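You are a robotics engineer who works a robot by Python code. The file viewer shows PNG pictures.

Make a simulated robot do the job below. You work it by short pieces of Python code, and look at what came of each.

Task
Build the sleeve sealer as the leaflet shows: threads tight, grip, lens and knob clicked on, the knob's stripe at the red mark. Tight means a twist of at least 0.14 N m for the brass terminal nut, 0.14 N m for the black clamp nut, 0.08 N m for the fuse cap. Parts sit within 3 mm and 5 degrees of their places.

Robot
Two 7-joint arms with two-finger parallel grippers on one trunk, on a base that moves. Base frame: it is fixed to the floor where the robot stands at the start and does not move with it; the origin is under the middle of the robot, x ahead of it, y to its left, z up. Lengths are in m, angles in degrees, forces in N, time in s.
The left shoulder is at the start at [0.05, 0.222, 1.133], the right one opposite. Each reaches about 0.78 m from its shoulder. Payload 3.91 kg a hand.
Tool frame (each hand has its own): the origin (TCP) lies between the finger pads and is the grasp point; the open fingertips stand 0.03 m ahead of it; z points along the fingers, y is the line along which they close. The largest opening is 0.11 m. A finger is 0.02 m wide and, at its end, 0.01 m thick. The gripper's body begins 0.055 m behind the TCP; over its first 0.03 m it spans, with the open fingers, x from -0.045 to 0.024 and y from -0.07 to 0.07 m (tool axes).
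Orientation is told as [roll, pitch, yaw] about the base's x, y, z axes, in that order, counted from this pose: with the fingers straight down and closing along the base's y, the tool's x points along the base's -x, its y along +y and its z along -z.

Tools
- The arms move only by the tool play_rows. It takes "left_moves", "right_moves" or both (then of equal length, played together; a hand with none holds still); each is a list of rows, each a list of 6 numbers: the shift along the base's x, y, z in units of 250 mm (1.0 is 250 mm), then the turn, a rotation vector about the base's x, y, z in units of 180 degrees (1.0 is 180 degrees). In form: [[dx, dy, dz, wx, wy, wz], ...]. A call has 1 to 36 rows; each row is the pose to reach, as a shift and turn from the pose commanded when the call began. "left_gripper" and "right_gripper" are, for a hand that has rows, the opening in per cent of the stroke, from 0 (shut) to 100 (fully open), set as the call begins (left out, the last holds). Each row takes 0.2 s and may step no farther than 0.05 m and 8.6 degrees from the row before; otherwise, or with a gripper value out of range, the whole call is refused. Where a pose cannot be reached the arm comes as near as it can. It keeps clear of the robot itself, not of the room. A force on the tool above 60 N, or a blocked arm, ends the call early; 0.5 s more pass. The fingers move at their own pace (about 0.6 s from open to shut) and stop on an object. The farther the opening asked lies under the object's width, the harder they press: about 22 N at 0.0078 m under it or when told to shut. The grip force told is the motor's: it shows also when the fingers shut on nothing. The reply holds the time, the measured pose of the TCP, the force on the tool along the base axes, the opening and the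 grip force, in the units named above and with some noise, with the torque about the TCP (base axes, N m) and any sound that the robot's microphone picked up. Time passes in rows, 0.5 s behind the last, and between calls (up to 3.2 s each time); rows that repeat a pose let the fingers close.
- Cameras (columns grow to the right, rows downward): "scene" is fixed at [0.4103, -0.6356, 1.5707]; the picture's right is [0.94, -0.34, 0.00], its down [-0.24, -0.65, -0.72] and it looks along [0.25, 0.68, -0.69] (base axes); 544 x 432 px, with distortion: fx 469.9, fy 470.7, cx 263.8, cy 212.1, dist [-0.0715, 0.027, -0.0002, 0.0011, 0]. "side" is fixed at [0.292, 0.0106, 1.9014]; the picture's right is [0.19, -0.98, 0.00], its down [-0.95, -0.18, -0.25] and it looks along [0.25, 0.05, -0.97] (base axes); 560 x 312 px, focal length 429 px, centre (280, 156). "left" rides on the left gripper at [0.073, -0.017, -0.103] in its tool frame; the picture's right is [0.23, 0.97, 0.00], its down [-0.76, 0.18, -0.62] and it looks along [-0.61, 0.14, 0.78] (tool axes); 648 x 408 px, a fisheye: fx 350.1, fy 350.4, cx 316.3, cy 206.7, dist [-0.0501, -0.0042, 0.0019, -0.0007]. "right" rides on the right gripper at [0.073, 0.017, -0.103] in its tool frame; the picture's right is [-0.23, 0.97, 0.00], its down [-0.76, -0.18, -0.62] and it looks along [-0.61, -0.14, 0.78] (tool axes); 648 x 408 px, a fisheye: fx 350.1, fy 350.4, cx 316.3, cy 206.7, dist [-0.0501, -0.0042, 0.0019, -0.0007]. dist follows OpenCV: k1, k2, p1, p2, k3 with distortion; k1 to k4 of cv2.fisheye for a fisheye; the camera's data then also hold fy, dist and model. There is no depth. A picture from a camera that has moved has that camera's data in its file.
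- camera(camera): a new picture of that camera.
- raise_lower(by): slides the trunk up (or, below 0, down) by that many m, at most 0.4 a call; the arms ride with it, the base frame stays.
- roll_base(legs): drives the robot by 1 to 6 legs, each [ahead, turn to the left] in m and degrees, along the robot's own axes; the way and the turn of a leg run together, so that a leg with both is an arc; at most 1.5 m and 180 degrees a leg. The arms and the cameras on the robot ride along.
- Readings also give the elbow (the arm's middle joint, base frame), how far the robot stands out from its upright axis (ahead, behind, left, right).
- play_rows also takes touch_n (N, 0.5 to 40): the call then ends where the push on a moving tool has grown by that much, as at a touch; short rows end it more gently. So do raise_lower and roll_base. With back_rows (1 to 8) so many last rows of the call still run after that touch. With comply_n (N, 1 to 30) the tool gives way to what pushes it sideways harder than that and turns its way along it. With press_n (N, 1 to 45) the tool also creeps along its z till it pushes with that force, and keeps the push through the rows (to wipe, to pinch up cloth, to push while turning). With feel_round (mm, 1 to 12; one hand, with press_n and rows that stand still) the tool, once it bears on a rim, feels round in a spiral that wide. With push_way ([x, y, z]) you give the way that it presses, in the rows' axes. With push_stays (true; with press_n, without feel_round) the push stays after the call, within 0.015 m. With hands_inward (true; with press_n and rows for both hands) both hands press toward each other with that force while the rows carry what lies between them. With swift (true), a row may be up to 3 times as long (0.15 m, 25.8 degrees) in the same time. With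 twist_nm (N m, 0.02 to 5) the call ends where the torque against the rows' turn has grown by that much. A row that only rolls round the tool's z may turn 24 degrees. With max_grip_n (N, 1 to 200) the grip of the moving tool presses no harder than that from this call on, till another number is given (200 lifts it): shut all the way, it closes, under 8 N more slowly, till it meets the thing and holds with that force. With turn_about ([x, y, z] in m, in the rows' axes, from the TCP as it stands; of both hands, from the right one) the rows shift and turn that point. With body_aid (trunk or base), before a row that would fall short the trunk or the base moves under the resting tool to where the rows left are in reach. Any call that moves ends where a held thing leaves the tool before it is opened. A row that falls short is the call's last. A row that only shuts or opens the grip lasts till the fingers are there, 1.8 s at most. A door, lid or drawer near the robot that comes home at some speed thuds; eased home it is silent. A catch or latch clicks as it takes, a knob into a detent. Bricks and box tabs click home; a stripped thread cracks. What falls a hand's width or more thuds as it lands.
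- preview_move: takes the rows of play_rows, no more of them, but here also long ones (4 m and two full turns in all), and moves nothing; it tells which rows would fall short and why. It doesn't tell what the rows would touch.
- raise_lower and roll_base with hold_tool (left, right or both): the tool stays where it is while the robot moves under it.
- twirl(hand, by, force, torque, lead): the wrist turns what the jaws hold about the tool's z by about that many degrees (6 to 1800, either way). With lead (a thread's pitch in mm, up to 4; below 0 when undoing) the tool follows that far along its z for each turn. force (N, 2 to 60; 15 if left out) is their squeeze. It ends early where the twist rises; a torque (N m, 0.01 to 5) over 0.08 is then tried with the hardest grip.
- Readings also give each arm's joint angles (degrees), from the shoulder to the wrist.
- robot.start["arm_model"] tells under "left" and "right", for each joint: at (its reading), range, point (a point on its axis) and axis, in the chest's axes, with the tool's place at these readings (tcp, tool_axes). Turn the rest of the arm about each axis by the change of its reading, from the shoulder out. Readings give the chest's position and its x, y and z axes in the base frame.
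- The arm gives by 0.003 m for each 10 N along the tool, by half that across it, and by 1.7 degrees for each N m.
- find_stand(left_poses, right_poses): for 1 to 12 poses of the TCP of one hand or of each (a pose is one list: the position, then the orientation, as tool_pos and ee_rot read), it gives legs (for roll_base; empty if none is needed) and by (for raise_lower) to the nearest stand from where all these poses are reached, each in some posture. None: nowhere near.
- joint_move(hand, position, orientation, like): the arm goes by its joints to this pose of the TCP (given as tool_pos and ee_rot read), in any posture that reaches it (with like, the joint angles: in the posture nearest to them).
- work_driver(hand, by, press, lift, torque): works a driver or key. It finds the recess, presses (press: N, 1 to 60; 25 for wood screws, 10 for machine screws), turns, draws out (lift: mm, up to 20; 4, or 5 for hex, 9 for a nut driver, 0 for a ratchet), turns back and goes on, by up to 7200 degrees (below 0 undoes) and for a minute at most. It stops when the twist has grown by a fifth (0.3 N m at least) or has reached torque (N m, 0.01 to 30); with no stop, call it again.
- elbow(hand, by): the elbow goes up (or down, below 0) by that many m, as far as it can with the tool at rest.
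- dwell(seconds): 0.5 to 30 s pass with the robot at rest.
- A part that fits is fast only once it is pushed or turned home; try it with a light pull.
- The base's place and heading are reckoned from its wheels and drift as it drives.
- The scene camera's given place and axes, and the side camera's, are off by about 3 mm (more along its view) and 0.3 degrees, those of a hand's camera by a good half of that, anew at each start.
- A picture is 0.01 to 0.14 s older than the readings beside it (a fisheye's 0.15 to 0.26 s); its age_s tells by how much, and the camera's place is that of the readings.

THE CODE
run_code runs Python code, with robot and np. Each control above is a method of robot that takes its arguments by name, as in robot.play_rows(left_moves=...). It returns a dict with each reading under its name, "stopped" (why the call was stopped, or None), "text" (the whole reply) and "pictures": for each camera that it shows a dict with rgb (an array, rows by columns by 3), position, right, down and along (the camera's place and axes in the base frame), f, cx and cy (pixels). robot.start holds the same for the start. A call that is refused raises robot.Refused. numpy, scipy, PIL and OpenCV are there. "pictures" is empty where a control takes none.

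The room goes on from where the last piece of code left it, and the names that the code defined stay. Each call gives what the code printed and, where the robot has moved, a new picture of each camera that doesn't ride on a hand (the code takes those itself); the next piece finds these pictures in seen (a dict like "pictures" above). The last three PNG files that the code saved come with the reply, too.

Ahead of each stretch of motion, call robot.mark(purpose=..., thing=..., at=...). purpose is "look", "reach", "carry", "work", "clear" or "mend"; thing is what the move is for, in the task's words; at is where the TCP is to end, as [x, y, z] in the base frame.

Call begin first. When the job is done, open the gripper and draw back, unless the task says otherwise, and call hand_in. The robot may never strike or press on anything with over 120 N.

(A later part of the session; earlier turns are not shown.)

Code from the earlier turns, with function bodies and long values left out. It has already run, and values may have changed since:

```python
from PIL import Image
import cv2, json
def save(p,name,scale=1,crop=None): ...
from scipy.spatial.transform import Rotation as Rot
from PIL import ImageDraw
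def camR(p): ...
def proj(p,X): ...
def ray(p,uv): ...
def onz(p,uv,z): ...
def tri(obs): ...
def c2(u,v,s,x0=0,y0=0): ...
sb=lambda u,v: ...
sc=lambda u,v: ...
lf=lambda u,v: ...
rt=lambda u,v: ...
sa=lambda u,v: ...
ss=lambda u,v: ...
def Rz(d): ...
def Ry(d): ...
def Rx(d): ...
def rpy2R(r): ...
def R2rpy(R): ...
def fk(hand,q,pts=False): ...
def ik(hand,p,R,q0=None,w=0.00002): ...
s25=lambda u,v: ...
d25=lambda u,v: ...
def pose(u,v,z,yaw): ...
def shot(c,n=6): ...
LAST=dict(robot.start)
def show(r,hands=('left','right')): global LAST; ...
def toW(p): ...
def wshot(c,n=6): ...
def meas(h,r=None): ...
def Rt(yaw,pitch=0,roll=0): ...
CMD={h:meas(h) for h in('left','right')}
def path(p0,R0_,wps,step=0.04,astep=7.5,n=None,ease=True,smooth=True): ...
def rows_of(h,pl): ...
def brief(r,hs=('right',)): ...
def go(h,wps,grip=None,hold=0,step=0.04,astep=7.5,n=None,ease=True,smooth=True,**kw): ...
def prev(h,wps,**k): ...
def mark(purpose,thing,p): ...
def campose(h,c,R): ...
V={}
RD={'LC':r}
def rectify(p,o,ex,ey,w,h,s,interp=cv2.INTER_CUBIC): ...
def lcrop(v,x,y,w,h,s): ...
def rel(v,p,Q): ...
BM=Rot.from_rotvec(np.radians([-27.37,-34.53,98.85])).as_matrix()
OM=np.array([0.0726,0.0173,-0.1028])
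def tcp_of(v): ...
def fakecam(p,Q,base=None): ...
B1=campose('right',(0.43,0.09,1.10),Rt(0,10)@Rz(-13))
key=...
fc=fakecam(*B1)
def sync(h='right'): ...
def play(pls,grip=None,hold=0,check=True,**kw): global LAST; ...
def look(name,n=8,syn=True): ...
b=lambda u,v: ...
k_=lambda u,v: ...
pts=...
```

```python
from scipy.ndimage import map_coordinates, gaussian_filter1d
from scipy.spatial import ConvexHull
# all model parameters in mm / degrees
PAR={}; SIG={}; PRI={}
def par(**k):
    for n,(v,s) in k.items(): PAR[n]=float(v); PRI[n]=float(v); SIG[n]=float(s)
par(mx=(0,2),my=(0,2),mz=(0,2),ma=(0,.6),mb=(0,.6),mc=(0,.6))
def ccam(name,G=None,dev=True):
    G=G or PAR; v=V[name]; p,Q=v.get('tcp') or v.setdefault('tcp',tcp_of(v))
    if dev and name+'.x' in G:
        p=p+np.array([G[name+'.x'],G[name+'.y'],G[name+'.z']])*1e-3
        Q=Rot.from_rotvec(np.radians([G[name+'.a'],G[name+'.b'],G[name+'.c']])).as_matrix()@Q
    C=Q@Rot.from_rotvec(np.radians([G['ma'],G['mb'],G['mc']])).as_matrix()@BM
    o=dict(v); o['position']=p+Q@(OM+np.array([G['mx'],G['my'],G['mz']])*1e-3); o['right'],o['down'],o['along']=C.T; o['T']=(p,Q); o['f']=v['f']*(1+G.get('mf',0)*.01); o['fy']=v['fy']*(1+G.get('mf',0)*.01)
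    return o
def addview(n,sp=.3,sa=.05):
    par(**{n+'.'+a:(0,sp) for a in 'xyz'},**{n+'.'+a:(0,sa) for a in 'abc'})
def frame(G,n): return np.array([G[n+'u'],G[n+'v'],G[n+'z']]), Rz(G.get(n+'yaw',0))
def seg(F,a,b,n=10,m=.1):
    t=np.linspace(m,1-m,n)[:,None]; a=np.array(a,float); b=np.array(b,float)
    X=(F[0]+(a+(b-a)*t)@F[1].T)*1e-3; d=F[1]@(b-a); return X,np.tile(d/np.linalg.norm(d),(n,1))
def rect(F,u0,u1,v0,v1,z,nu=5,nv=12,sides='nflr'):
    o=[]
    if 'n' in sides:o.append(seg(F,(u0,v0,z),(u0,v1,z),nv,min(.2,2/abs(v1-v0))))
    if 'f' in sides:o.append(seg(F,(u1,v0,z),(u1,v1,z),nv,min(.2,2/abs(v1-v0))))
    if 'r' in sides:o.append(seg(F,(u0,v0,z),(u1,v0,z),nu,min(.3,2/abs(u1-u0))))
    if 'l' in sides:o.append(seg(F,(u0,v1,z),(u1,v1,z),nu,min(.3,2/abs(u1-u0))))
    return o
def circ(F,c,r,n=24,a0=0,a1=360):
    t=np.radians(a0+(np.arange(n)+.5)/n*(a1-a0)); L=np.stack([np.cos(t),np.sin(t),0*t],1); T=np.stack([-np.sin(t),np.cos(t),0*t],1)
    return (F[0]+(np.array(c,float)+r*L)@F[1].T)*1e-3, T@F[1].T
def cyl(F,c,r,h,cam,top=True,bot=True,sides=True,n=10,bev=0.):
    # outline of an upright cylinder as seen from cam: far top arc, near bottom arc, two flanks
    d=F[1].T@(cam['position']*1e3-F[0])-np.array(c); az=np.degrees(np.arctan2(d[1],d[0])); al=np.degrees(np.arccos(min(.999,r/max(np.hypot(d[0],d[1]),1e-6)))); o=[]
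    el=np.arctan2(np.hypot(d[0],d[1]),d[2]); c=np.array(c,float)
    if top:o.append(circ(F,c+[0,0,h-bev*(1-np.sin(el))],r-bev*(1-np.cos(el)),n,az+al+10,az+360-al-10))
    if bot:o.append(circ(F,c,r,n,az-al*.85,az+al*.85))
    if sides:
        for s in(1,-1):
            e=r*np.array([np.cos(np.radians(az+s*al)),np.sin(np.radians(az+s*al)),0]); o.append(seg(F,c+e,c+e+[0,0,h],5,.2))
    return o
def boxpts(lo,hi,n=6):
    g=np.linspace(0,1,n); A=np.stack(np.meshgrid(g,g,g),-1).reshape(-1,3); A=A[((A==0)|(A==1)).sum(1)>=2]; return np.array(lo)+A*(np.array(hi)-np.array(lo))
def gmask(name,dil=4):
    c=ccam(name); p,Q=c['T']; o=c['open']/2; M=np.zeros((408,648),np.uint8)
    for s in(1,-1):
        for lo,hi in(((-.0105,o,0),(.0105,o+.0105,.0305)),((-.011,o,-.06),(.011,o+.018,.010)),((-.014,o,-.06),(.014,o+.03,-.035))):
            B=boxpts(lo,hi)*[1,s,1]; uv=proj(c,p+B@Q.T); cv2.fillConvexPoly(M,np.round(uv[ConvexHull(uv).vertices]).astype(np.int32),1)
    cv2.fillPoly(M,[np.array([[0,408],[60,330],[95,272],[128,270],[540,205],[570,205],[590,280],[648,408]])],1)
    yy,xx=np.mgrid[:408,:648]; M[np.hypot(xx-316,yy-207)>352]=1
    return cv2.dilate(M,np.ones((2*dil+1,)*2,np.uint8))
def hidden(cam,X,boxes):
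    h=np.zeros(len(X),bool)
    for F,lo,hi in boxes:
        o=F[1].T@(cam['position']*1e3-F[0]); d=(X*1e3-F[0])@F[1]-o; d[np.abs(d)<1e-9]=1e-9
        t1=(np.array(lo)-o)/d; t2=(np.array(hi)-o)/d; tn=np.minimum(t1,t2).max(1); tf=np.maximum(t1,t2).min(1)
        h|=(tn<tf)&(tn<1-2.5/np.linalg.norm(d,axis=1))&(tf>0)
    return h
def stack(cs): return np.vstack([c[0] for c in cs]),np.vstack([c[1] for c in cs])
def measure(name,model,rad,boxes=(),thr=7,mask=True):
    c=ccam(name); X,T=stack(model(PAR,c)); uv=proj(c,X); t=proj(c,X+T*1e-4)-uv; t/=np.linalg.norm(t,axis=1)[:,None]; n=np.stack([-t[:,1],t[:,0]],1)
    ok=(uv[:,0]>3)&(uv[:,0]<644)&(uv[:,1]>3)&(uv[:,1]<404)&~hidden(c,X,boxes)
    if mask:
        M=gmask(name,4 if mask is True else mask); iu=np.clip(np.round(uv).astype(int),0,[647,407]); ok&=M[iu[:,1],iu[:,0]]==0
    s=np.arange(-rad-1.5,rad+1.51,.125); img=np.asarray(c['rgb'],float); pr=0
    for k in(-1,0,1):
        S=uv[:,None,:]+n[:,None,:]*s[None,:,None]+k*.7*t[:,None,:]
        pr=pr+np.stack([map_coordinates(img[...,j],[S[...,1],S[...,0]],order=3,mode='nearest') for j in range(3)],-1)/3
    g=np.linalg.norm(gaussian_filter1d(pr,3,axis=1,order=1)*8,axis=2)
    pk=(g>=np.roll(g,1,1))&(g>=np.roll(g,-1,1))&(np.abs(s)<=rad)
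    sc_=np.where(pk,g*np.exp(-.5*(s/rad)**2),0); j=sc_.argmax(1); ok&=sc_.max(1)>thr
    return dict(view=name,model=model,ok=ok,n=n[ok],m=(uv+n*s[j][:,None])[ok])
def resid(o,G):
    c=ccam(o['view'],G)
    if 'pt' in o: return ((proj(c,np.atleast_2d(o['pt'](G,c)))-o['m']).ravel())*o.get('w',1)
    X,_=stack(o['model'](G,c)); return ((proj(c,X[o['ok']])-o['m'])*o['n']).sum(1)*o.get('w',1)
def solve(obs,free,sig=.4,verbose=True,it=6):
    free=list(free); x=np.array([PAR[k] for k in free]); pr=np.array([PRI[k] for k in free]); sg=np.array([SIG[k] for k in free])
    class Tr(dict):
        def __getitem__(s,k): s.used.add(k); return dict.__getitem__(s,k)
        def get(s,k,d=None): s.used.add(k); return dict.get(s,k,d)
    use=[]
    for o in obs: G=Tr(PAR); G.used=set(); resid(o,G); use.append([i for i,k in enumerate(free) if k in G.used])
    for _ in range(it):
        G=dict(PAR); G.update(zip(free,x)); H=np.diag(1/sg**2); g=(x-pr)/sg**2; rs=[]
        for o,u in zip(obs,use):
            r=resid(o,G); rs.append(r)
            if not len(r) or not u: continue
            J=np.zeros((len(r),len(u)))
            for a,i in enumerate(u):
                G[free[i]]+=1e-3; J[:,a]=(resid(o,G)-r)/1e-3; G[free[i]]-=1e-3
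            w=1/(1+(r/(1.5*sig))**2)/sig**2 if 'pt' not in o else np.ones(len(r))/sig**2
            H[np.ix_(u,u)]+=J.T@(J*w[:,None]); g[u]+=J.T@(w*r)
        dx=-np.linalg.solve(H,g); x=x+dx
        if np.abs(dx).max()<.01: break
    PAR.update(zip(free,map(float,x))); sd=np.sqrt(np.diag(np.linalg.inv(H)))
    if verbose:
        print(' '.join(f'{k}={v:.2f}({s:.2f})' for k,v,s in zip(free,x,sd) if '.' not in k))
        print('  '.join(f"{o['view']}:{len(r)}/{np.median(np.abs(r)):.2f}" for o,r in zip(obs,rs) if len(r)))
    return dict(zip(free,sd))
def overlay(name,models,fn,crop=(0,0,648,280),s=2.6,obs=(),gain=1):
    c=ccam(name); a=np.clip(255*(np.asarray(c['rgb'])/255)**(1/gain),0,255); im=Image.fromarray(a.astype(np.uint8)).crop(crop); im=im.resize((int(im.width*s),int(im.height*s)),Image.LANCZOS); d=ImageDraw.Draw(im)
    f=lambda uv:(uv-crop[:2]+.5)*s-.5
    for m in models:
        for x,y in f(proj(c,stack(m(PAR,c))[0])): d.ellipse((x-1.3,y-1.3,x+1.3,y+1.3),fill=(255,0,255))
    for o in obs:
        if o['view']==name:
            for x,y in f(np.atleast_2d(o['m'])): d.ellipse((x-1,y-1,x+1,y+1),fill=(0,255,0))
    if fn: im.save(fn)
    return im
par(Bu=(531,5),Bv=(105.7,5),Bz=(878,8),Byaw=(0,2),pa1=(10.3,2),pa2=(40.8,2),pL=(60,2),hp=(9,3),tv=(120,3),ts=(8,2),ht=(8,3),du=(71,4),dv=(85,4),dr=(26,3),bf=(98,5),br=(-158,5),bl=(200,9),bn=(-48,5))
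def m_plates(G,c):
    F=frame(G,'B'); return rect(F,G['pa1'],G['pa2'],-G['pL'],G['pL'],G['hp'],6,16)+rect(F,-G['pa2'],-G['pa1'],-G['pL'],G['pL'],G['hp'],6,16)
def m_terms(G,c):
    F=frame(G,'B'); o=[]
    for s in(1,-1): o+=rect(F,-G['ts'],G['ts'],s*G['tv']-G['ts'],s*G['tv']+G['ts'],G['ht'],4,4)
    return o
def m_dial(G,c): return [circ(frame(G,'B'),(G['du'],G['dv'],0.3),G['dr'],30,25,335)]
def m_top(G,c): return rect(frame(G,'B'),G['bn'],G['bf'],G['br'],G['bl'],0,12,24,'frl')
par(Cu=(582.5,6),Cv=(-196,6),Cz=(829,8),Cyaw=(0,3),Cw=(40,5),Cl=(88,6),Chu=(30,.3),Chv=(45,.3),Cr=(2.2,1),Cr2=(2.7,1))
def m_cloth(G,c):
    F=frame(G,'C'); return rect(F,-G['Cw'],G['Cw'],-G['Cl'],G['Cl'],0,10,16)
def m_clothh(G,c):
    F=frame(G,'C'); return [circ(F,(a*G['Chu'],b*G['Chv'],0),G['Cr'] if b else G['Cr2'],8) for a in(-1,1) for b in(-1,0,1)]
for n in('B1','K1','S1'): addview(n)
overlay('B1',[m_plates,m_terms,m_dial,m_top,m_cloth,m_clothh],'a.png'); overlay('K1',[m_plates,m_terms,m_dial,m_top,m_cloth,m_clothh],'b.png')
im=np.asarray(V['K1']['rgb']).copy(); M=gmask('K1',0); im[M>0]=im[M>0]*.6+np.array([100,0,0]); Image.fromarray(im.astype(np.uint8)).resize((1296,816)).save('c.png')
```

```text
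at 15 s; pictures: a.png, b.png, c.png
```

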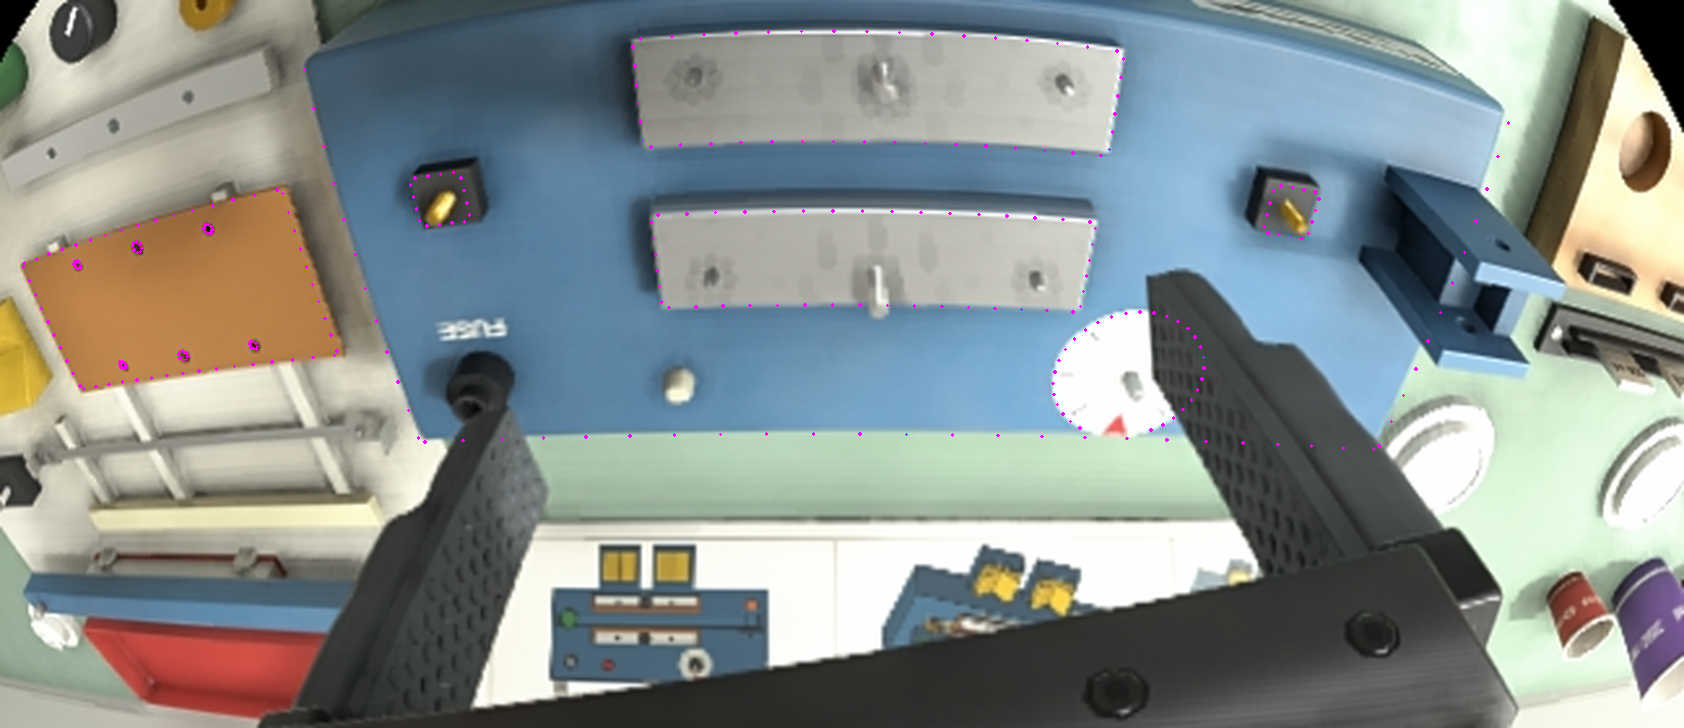

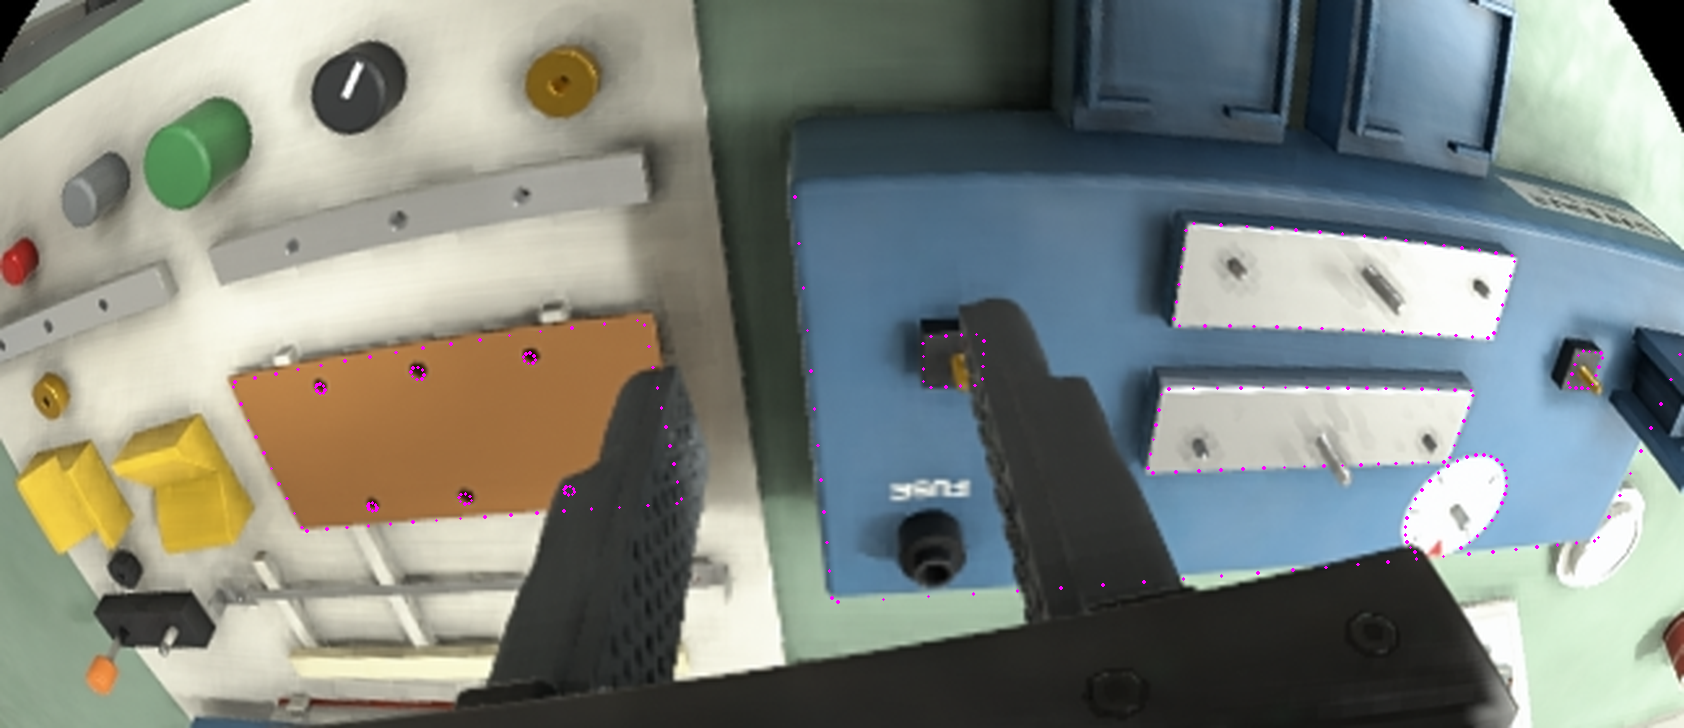

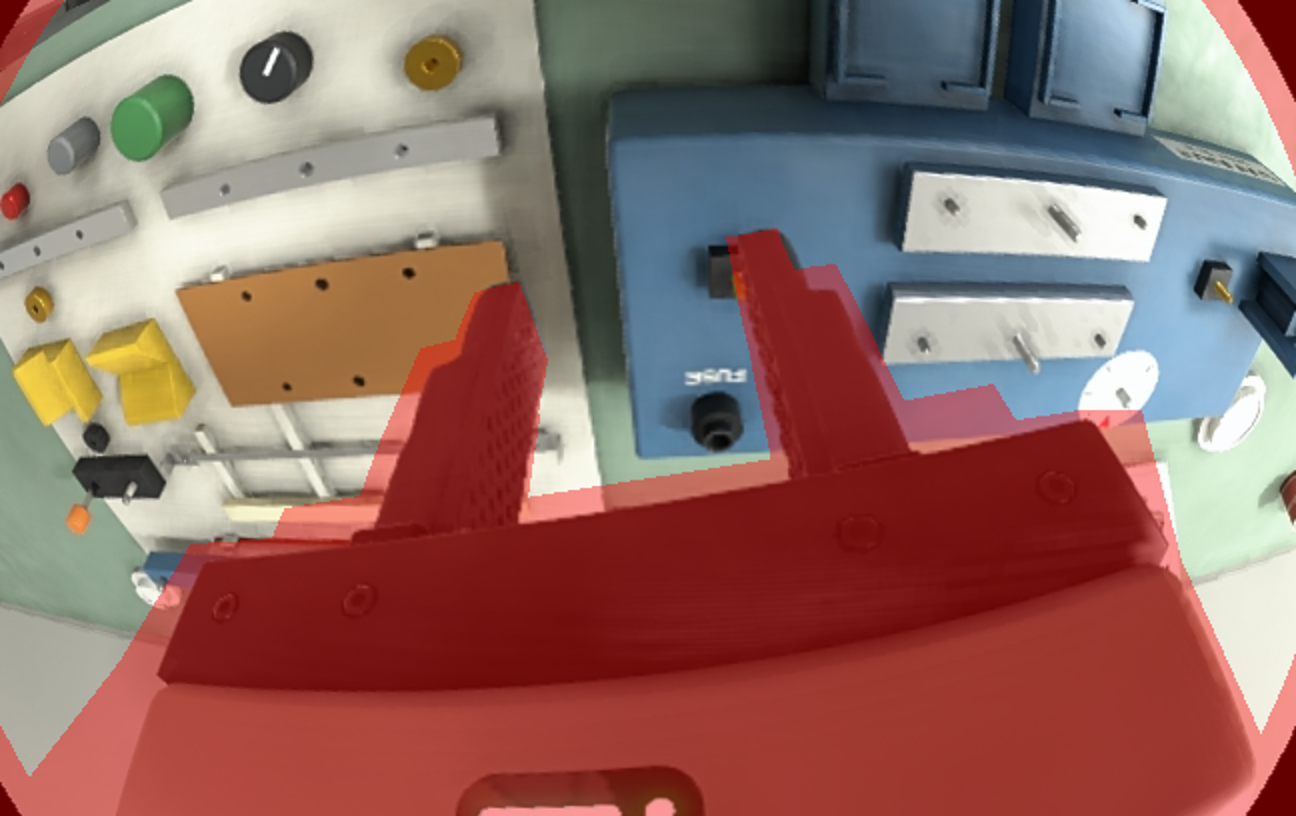

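```python
PAR.update(ts=9,ht=7,bl=196,bf=97); PRI.update(ts=9,ht=7)
def bboxes():
    F=frame(PAR,'B'); return [(F,(-20,155,0),(20,198,62)),(F,(-2.5,117.5,0),(2.5,122.5,22)),(F,(-2.5,-122.5,0),(2.5,-117.5,22)),(F,(27.5,-2.5,0),(32.5,2.5,29)),(F,(-32.5,-2.5,0),(-27.5,2.5,29))]
MOUNT=['mx','my','mz','ma','mb','mc']
dv=lambda ns:[n+'.'+a for n in ns for a in 'xyzabc']
BP=['Bu','Bv','Bz','Byaw','pa1','pa2','pL','hp','tv','ts','ht','du','dv','dr','bf','br','bl']; CP=['Cu','Cv','Cz','Cyaw','Cw','Cl','Cr','Cr2']
addview('S0'); SIG.update({'S0.x':8,'S0.y':8,'S0.c':1})
vs=['B1','K1','S1','S0']
for rad in(4,2.5,1.5,1.2):
    obs=[measure(n,m,rad,bboxes()) for n in vs for m in(m_plates,m_terms,m_dial,m_top,m_cloth) if n!='S0' or rad<3]
    if rad<2: obs+=[measure(n,m_clothh,1) for n in('B1','K1')]
    solve(obs,MOUNT+BP+CP+dv(vs),verbose=rad<2)
for n in vs: print(n,[round(PAR[k],2) for k in dv([n])])
ms=[m_plates,m_terms,m_dial,m_top,m_cloth,m_clothh]
overlay('B1',ms,'a.png',obs=obs); overlay('S0',ms,'b.png',obs=obs)
```

```text
mx=1.78(1.53) my=0.44(1.72) mz=1.57(1.77) ma=0.11(0.05) mb=-0.09(0.07) mc=-0.01(0.17) Bu=529.37(1.52) Bv=105.16(1.82) Bz=874.52(1.76) Byaw=0.14(0.18) pa1=9.94(0.05) pa2=40.89(0.07) pL=60.03(0.10) hp=10.86(0.20) tv=118.50(0.18) ts=9.18(0.06) ht=9.16(0.22) du=72.81(0.19) dv=85.51(0.19) dr=26.78(0.09) bf=98.84(0.20) br=-158.68(0.22) bl=198.36(0.37) Cu=580.24(1.69) Cv=-194.74(1.90) Cz=828.79(1.79) Cyaw=0.21(0.18) Cw=41.21(0.08) Cl=90.18(0.13) Cr=2.50(0.08) Cr2=3.06(0.10)
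B1:87/0.23  B1:28/0.26  B1:13/0.13  B1:33/0.18  B1:52/0.21  K1:84/0.19  K1:19/0.33  K1:21/0.18  K1:23/0.66  K1:38/0.22  S1:44/0.15  S1:23/0.20  S1:30/0.31  S1:39/0.35  S1:52/0.18  S0:87/0.16  S0:25/0.16  S0:30/0.13  S0:31/0.14  S0:29/0.16  B1:48/0.16  K1:40/0.18
mx=1.71(1.53) my=0.41(1.72) mz=1.61(1.77) ma=0.10(0.05) mb=-0.09(0.07) mc=0.01(0.17) Bu=529.46(1.52) Bv=105.12(1.82) Bz=874.54(1.76) Byaw=0.10(0.18) pa1=9.93(0.05) pa2=40.88(0.07) pL=60.04(0.10) hp=10.85(0.20) tv=118.38(0.18) ts=9.10(0.06) ht=9.28(0.22) du=72.79(0.19) dv=85.51(0.19) dr=26.78(0.09) bf=98.84(0.19) br=-158.62(0.21) bl=198.35(0.37) Cu=580.22(1.69) Cv=-194.78(1.90) Cz=828.70(1.79) Cyaw=0.19(0.18) Cw=41.21(0.08) Cl=90.16(0.13) Cr=2.49(0.08) Cr2=3.06(0.10)
B1:87/0.21  B1:28/0.26  B1:13/0.15  B1:33/0.20  B1:52/0.18  K1:84/0.19  K1:19/0.28  K1:21/0.19  K1:22/0.42  K1:38/0.19  S1:44/0.19  S1:23/0.22  S1:30/0.32  S1:39/0.31  S1:51/0.16  S0:87/0.17  S0:25/0.18  S0:30/0.08  S0:31/0.09  S0:29/0.18  B1:48/0.12  K1:40/0.13
B1 [0.16, -0.25, -0.16, 0.06, -0.0, -0.13]
K1 [0.19, 0.09, -0.12, -0.09, -0.11, 0.21]
S1 [-0.33, 0.15, 0.16, -0.0, 0.08, -0.08]
S0 [-3.73, 0.67, 0.14, 0.05, 0.01, 0.12]
at 15 s; pictures: a.png, b.png
```

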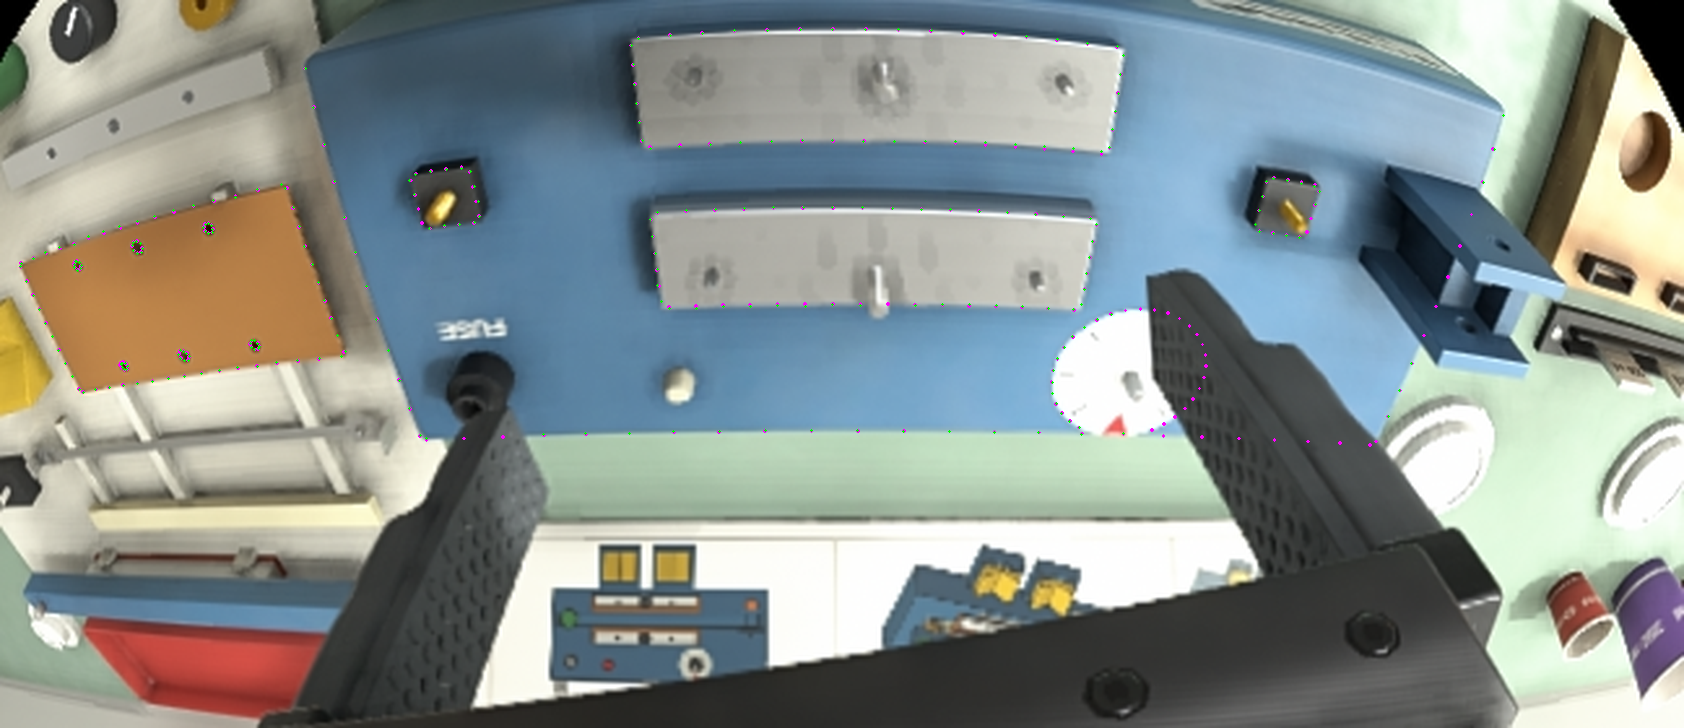

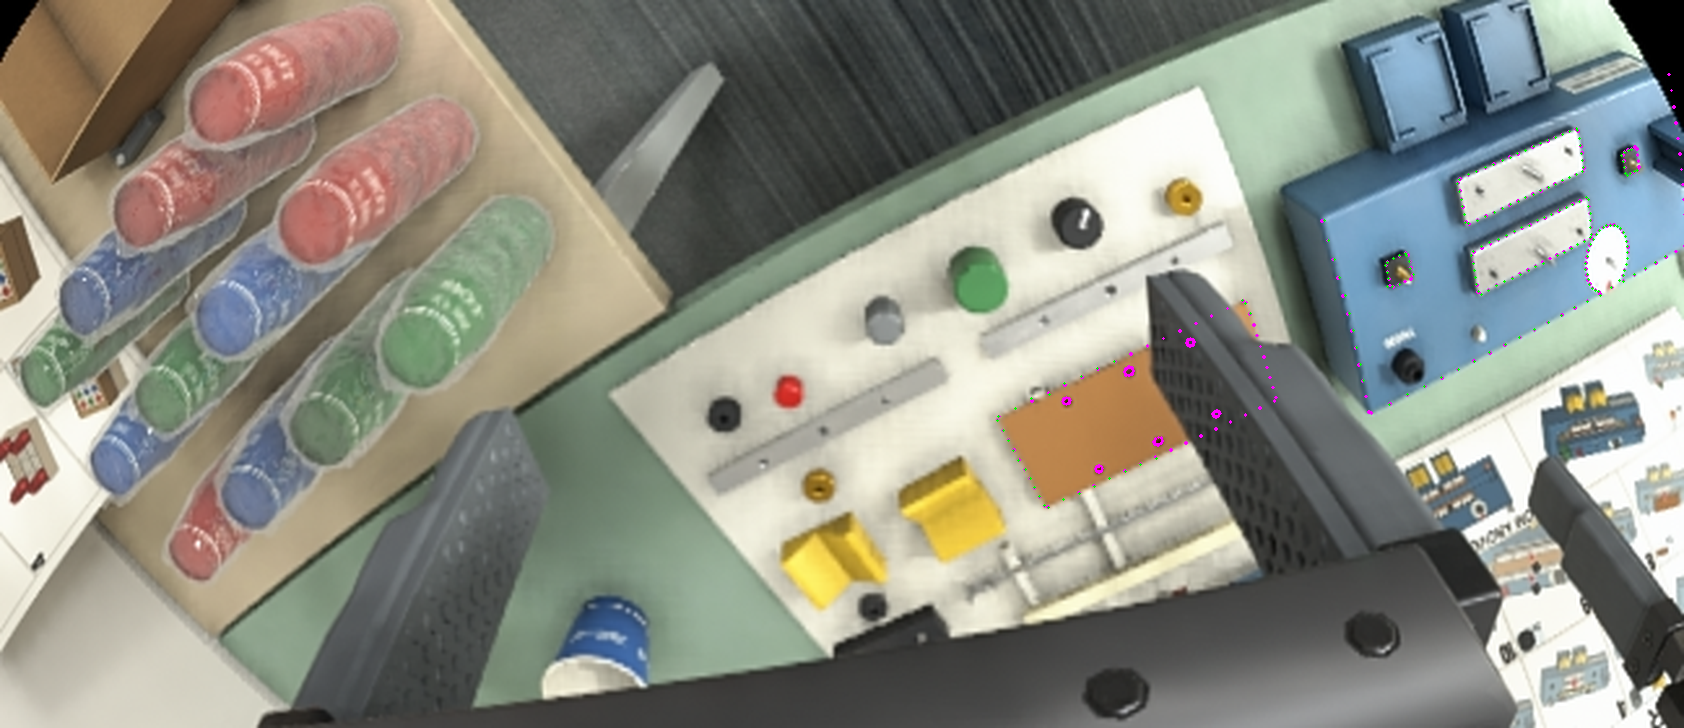

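```python
def zoom(v,crop,s,gain=1):
    a=np.clip(255*(np.asarray(v['rgb'])/255)**(1/gain),0,255); im=Image.fromarray(a.astype(np.uint8)).crop(crop); return im.resize((int(im.width*s),int(im.height*s)),Image.LANCZOS)
def tile(ims,fn,cols=None):
    cols=cols or len(ims); w=max(i.width for i in ims); h=max(i.height for i in ims); o=Image.new('RGB',(w*cols,h*((len(ims)+cols-1)//cols)))
    for k,i in enumerate(ims): o.paste(i,(w*(k%cols),h*(k//cols)))
    o.save(fn)
tile([zoom(V['LC'],(150,140,230,230),9,1.8),zoom(V['LA'],(425,90,505,180),9,1.8)],'a.png')
tile([zoom(V['K1'],(210,130,290,220),9,1.8),zoom(V['K1'],(350,100,430,190),9,1.8)],'b.png')
```

```text
at 15 s; pictures: a.png, b.png
```

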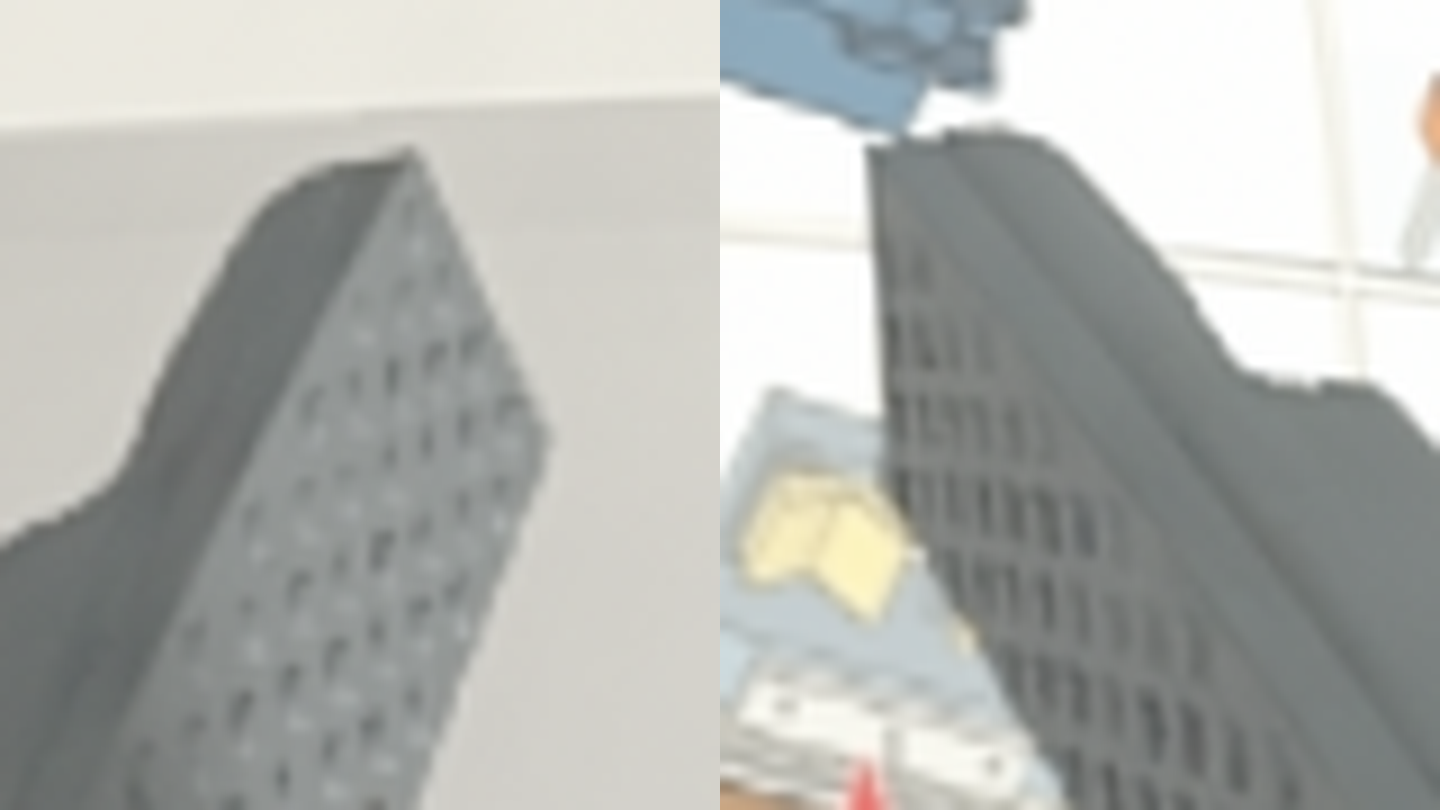

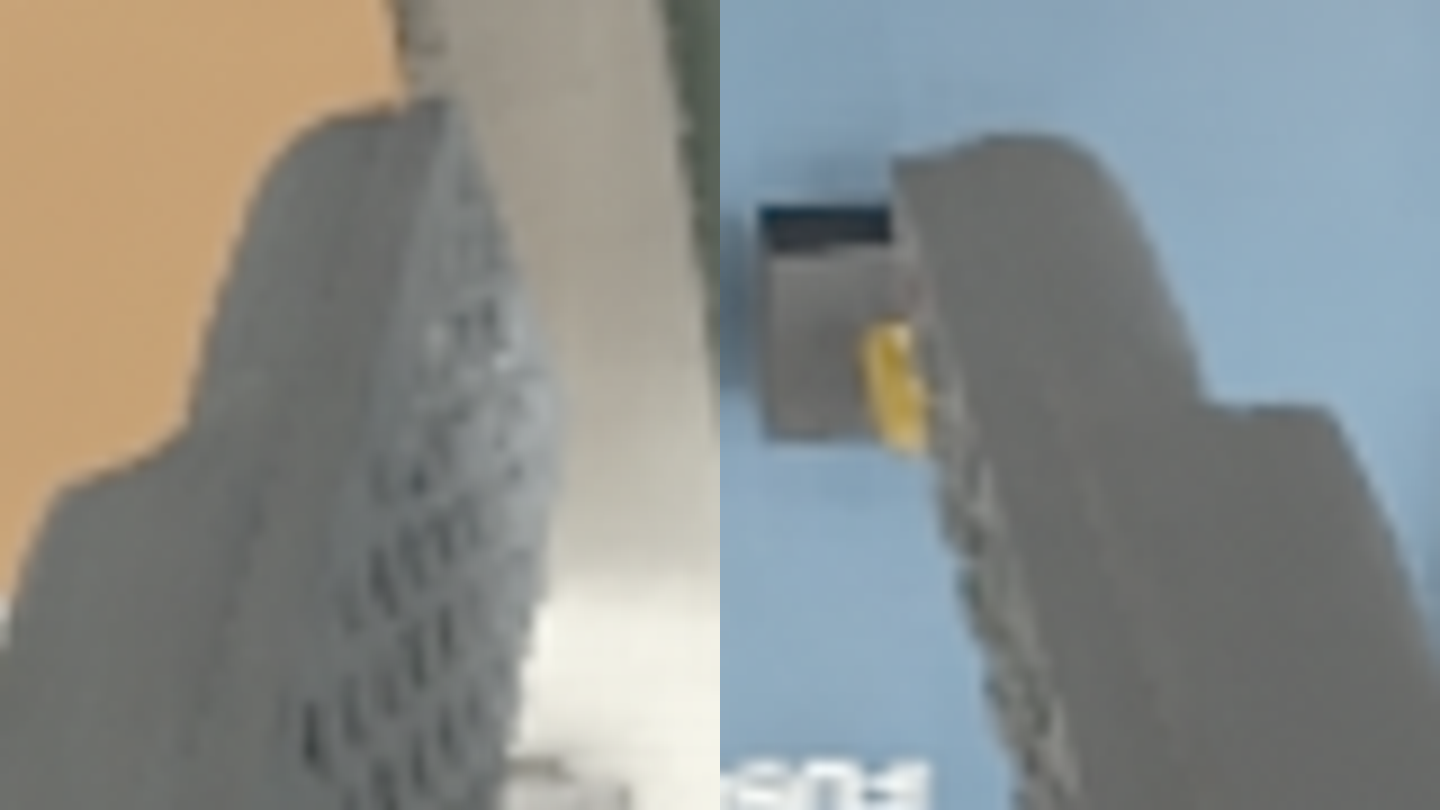

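```python
par(fw=(10,1),fg=(0,1.5),fz=(30,.05))
def padpt(sx,sy):
    def f(G,c):
        p,Q=c['T']; return p+Q@np.array([sx*G['fw']*1e-3,sy*(c['open']/2+G['fg']*1e-3),G['fz']*1e-3])
    return f
FO=[dict(view=v,pt=padpt(sx,sy),m=c2(u,w,9,*o)[None]) for v,sx,sy,u,w,o in [('B1',1,-1,412,148,(150,140)),('B1',-1,-1,552,432,(150,140)),('B1',1,1,146,146,(425,90)),('B1',-1,1,168,485,(425,90)),
 ('K1',1,-1,450,97,(210,130)),('K1',-1,-1,566,400,(210,130)),('K1',1,1,171,158,(350,100)),('K1',-1,1,215,490,(350,100))]]
def addview(n,sp=.5,sa=.12):
    par(**{n+'.'+a:(0,sp) for a in 'xyz'},**{n+'.'+a:(0,sa) for a in 'abc'})
for n in('B1','K1','S1','S0'):
    for a in 'xyz': SIG[n+'.'+a]=.5
    for a in 'abc': SIG[n+'.'+a]=.12
SIG.update({'S0.x':8,'S0.y':8,'S0.c':1})
OBS=list(obs)+FO
solve(OBS,MOUNT+BP+CP+dv(vs)+['fw','fg'])
for n in vs: print(n,[round(PAR[k],2) for k in dv([n])])
print([resid(o,PAR).round(2) for o in FO])
# upright round parts on the mat
par(Mz=(820,4))
def roundpart(n,u,v,r,h): par(**{n+'u':(u,8),n+'v':(v,8),n+'r':(r,3),n+'h':(h,5)})
def m_round(n,bev=1.0):
    def f(G,c): return cyl((np.array([G[n+'u'],G[n+'v'],G['Mz']]),np.eye(3)),(0,0,0),G[n+'r'],G[n+'h'],c,bev=bev)
    return f
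k7=lambda u,v:c2(u,v,7); c=ccam('K1')
for n,(a,b_,r,h) in dict(knob=((935,258),(1005,205),13,18),green=((478,452),(590,362),15,30),cap=((212,545),(295,475),10,22),lens=((35,722),(65,690),8,14),brass1=((1510,228),(1525,215),11,8)).items():
    x=onz(c,k7(*b_),.820)*1e3; print(n,x,onz(c,k7(*a),.820+h*1e-3)*1e3); roundpart(n,x[0],x[1],r,h)
RM={n:m_round(n) for n in('knob','green','cap','lens','brass1')}
tile([overlay('K1',RM.values(),None,(0,0,260,130),5),overlay('S0',RM.values(),None,(240,50,500,180),5)],'a.png',1)
```

```text
mx=-0.48(0.35) my=-1.08(0.28) mz=-1.14(0.54) ma=0.14(0.07) mb=-0.19(0.09) mc=-0.15(0.10) Bu=531.88(0.55) Bv=104.19(0.39) Bz=877.88(0.74) Byaw=0.27(0.11) pa1=9.96(0.05) pa2=40.95(0.08) pL=60.06(0.12) hp=10.59(0.21) tv=118.39(0.22) ts=9.11(0.06) ht=9.02(0.23) du=72.75(0.21) dv=85.47(0.21) dr=26.79(0.10) bf=98.85(0.22) br=-158.64(0.27) bl=198.13(0.45) Cu=583.42(0.71) Cv=-195.42(0.48) Cz=832.38(0.80) Cyaw=0.35(0.13) Cw=41.21(0.09) Cl=90.11(0.15) Cr=2.48(0.07) Cr2=3.07(0.10) fw=9.29(0.08) fg=0.94(0.16)
B1:87/0.22  B1:28/0.21  B1:13/0.15  B1:33/0.19  B1:52/0.20  K1:84/0.16  K1:19/0.25  K1:21/0.23  K1:22/0.40  K1:38/0.21  S1:44/0.20  S1:23/0.21  S1:30/0.35  S1:39/0.29  S1:51/0.15  S0:87/0.14  S0:25/0.15  S0:30/0.11  S0:31/0.14  S0:29/0.21  B1:48/0.11  K1:40/0.15  B1:2/0.12  B1:2/0.36  B1:2/0.03  B1:2/0.52  K1:2/0.50  K1:2/0.19  K1:2/0.38  K1:2/0.72
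B1 [0.18, -0.38, -0.3, 0.07, -0.02, -0.14]
K1 [0.23, -0.05, -0.27, -0.07, -0.23, 0.22]
S1 [-0.41, 0.44, 0.47, -0.03, 0.17, -0.1]
S0 [-2.09, 0.58, 0.08, 0.15, 0.06, 0.18]
[array([0.15, 0.1 ]), array([-0.6 ,  0.12]), array([-0.05,  0.  ]), array([-0.41, -0.63]), array([ 0.45, -0.54]), array([-0.12,  0.27]), array([-0.47,  0.29]), array([0.96, 0.48])]
knob [ 445.956  -187.3778  820.    ] [ 447.0353 -188.3628  838.    ]
green [ 448.3695 -256.635   820.    ] [ 449.1688 -255.0928  850.    ]
cap [ 446.5232 -320.4645  820.    ] [ 447.2637 -320.1472  842.    ]
lens [ 462.8478 -397.5896  820.    ] [ 462.4774 -391.1361  834.    ]
brass1 [ 462.0858 -122.7342  820.    ] [ 461.5863 -122.3225  828.    ]
at 15 s; pictures: a.png
```

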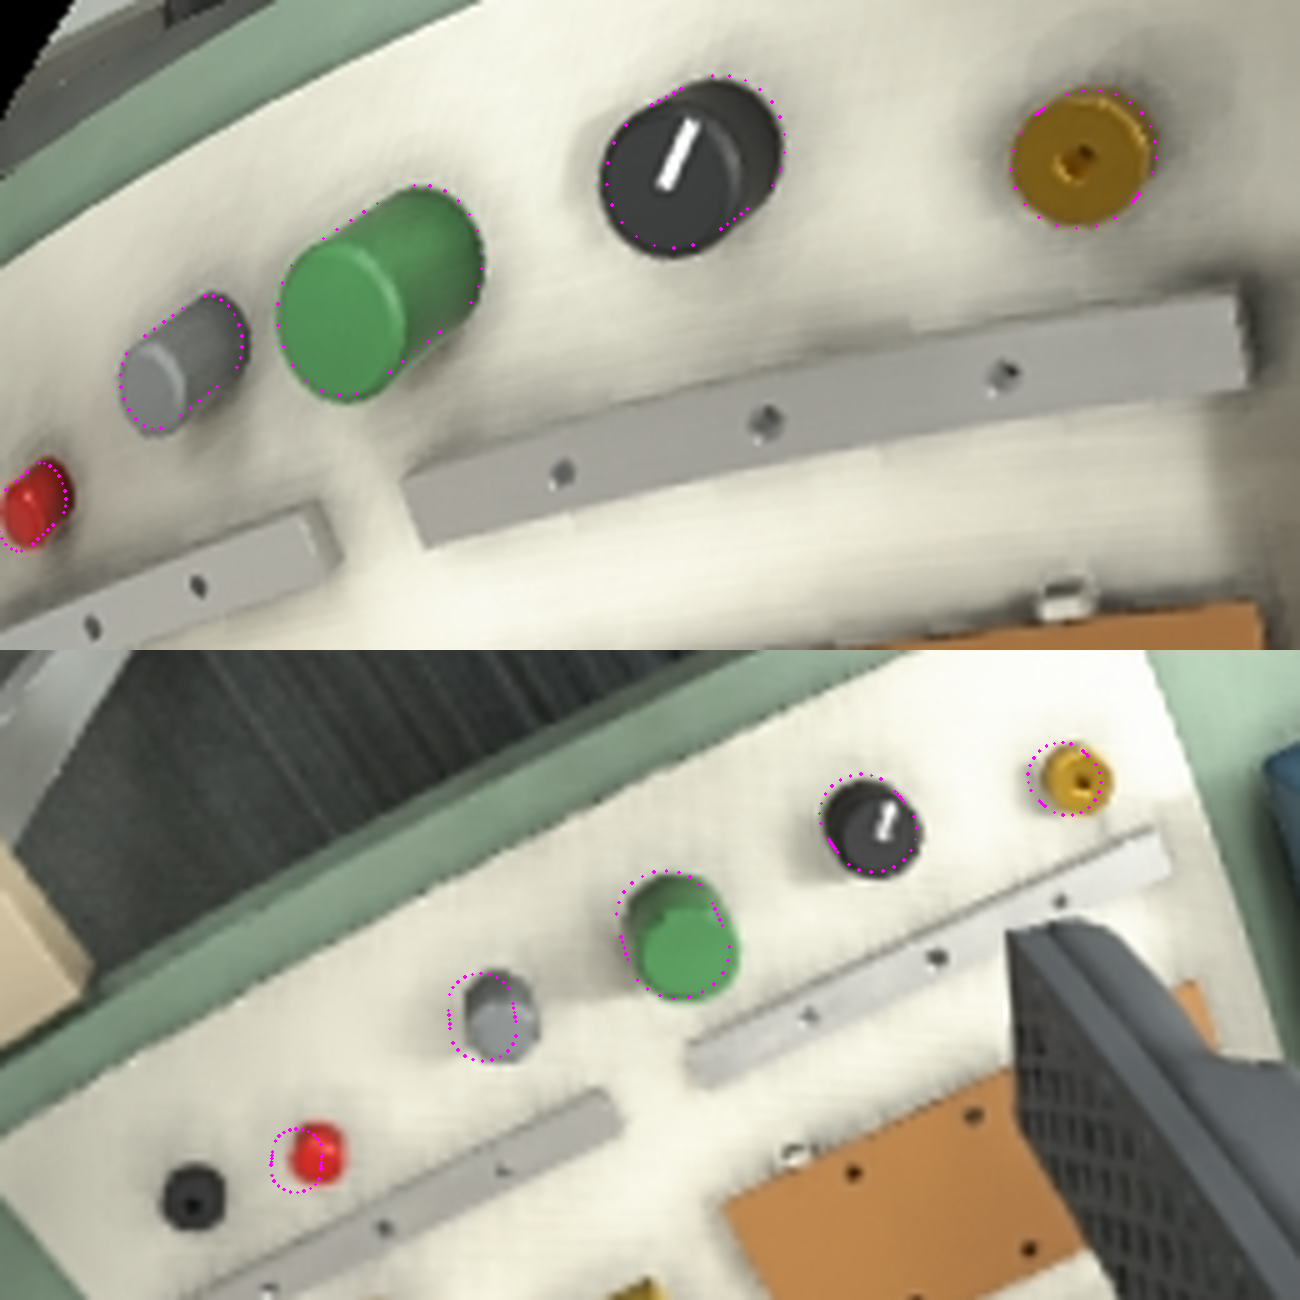

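```python
PAR['Mz']=826; PRI['Mz']=826
for n,(a,b_,r,h) in dict(knob=((935,258),(1005,205),13,18),green=((478,452),(590,362),15,30),cap=((212,545),(295,475),10,22),lens=((35,722),(65,690),8,14),brass1=((1510,228),(1525,215),10.5,8)).items():
    x=onz(ccam('K1'),k7(*b_),.826)*1e3; roundpart(n,x[0],x[1],r,h)
RP=[n+a for n in RM for a in 'uvrh']+['Mz']
for rad in(4,2.5,1.5):
    o2=[measure(v,m,rad,mask=False) for v in('K1','S0') for m in RM.values()]
    solve(o2,RP,verbose=rad<2)
par(mf=(0,.3))
solve(OBS+o2,MOUNT+BP+CP+dv(vs)+['fw','fg','mf']+RP)
for n in vs: print(n,[round(PAR[k],2) for k in dv([n])])
tile([overlay('K1',RM.values(),None,(0,0,260,130),5),overlay('S0',RM.values(),None,(240,50,500,180),5)],'a.png',1)
```

```text
knobu=446.54(0.09) knobv=-187.20(0.12) knobr=13.72(0.08) knobh=16.19(0.41) greenu=448.60(0.11) greenv=-254.11(0.14) greenr=15.40(0.10) greenh=29.25(0.36) capu=446.65(0.12) capv=-314.76(0.16) capr=10.67(0.10) caph=23.87(0.35) lensu=461.89(0.16) lensv=-389.12(0.20) lensr=8.08(0.12) lensh=13.82(0.53) brass1u=460.28(0.10) brass1v=-120.72(0.10) brass1r=10.51(0.08) brass1h=11.60(0.52) Mz=823.89(0.18)
K1:30/0.11  K1:30/0.13  K1:29/0.12  K1:22/0.19  K1:30/0.19  S0:30/0.24  S0:30/0.25  S0:30/0.25  S0:30/0.13  S0:30/0.26
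mx=-0.59(0.35) my=-0.92(0.27) mz=-0.63(0.56) ma=0.21(0.07) mb=-0.27(0.09) mc=-0.11(0.10) Bu=531.78(0.55) Bv=104.19(0.39) Bz=878.33(0.74) Byaw=0.25(0.11) pa1=9.96(0.05) pa2=40.95(0.08) pL=60.06(0.12) hp=10.55(0.21) tv=118.43(0.22) ts=9.10(0.06) ht=8.98(0.23) du=72.78(0.21) dv=85.52(0.22) dr=26.82(0.10) bf=98.91(0.22) br=-158.67(0.27) bl=198.35(0.46) Cu=582.96(0.70) Cv=-195.60(0.47) Cz=833.07(0.80) Cyaw=0.25(0.13) Cw=41.26(0.09) Cl=90.27(0.15) Cr=2.48(0.07) Cr2=3.07(0.10) fw=9.29(0.08) fg=0.94(0.16) mf=-0.29(0.10) knobu=446.03(0.67) knobv=-186.97(0.49) knobr=13.73(0.09) knobh=16.03(0.42) greenu=447.89(0.77) greenv=-253.94(0.55) greenr=15.41(0.10) greenh=29.14(0.36) capu=445.73(0.87) capv=-314.65(0.62) capr=10.67(0.10) caph=23.88(0.35) lensu=460.73(1.00) lensv=-389.29(0.71) lensr=8.09(0.13) lensh=13.73(0.54) brass1u=459.90(0.61) brass1v=-120.54(0.43) brass1r=10.50(0.09) brass1h=11.45(0.55) Mz=824.77(0.85)
B1:87/0.21  B1:28/0.22  B1:13/0.14  B1:33/0.15  B1:52/0.18  K1:84/0.17  K1:19/0.27  K1:21/0.22  K1:22/0.40  K1:38/0.22  S1:44/0.19  S1:23/0.24  S1:30/0.35  S1:39/0.29  S1:51/0.15  S0:87/0.08  S0:25/0.12  S0:30/0.09  S0:31/0.17  S0:29/0.17  B1:48/0.11  K1:40/0.17  B1:2/0.14  B1:2/0.32  B1:2/0.02  B1:2/0.51  K1:2/0.46  K1:2/0.19  K1:2/0.39  K1:2/0.71  K1:30/0.08  K1:30/0.12  K1:29/0.09  K1:22/0.15  K1:30/0.16  S0:30/0.10  S0:30/0.18  S0:30/0.17  S0:30/0.09  S0:30/0.20
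B1 [0.16, -0.47, -0.12, 0.13, -0.01, -0.1]
K1 [0.28, -0.01, -0.16, -0.06, -0.18, 0.2]
S1 [-0.44, 0.5, 0.25, 0.0, 0.18, -0.12]
S0 [-3.26, 2.61, 0.03, 0.02, 0.04, -0.04]
at 15 s; pictures: a.png
```

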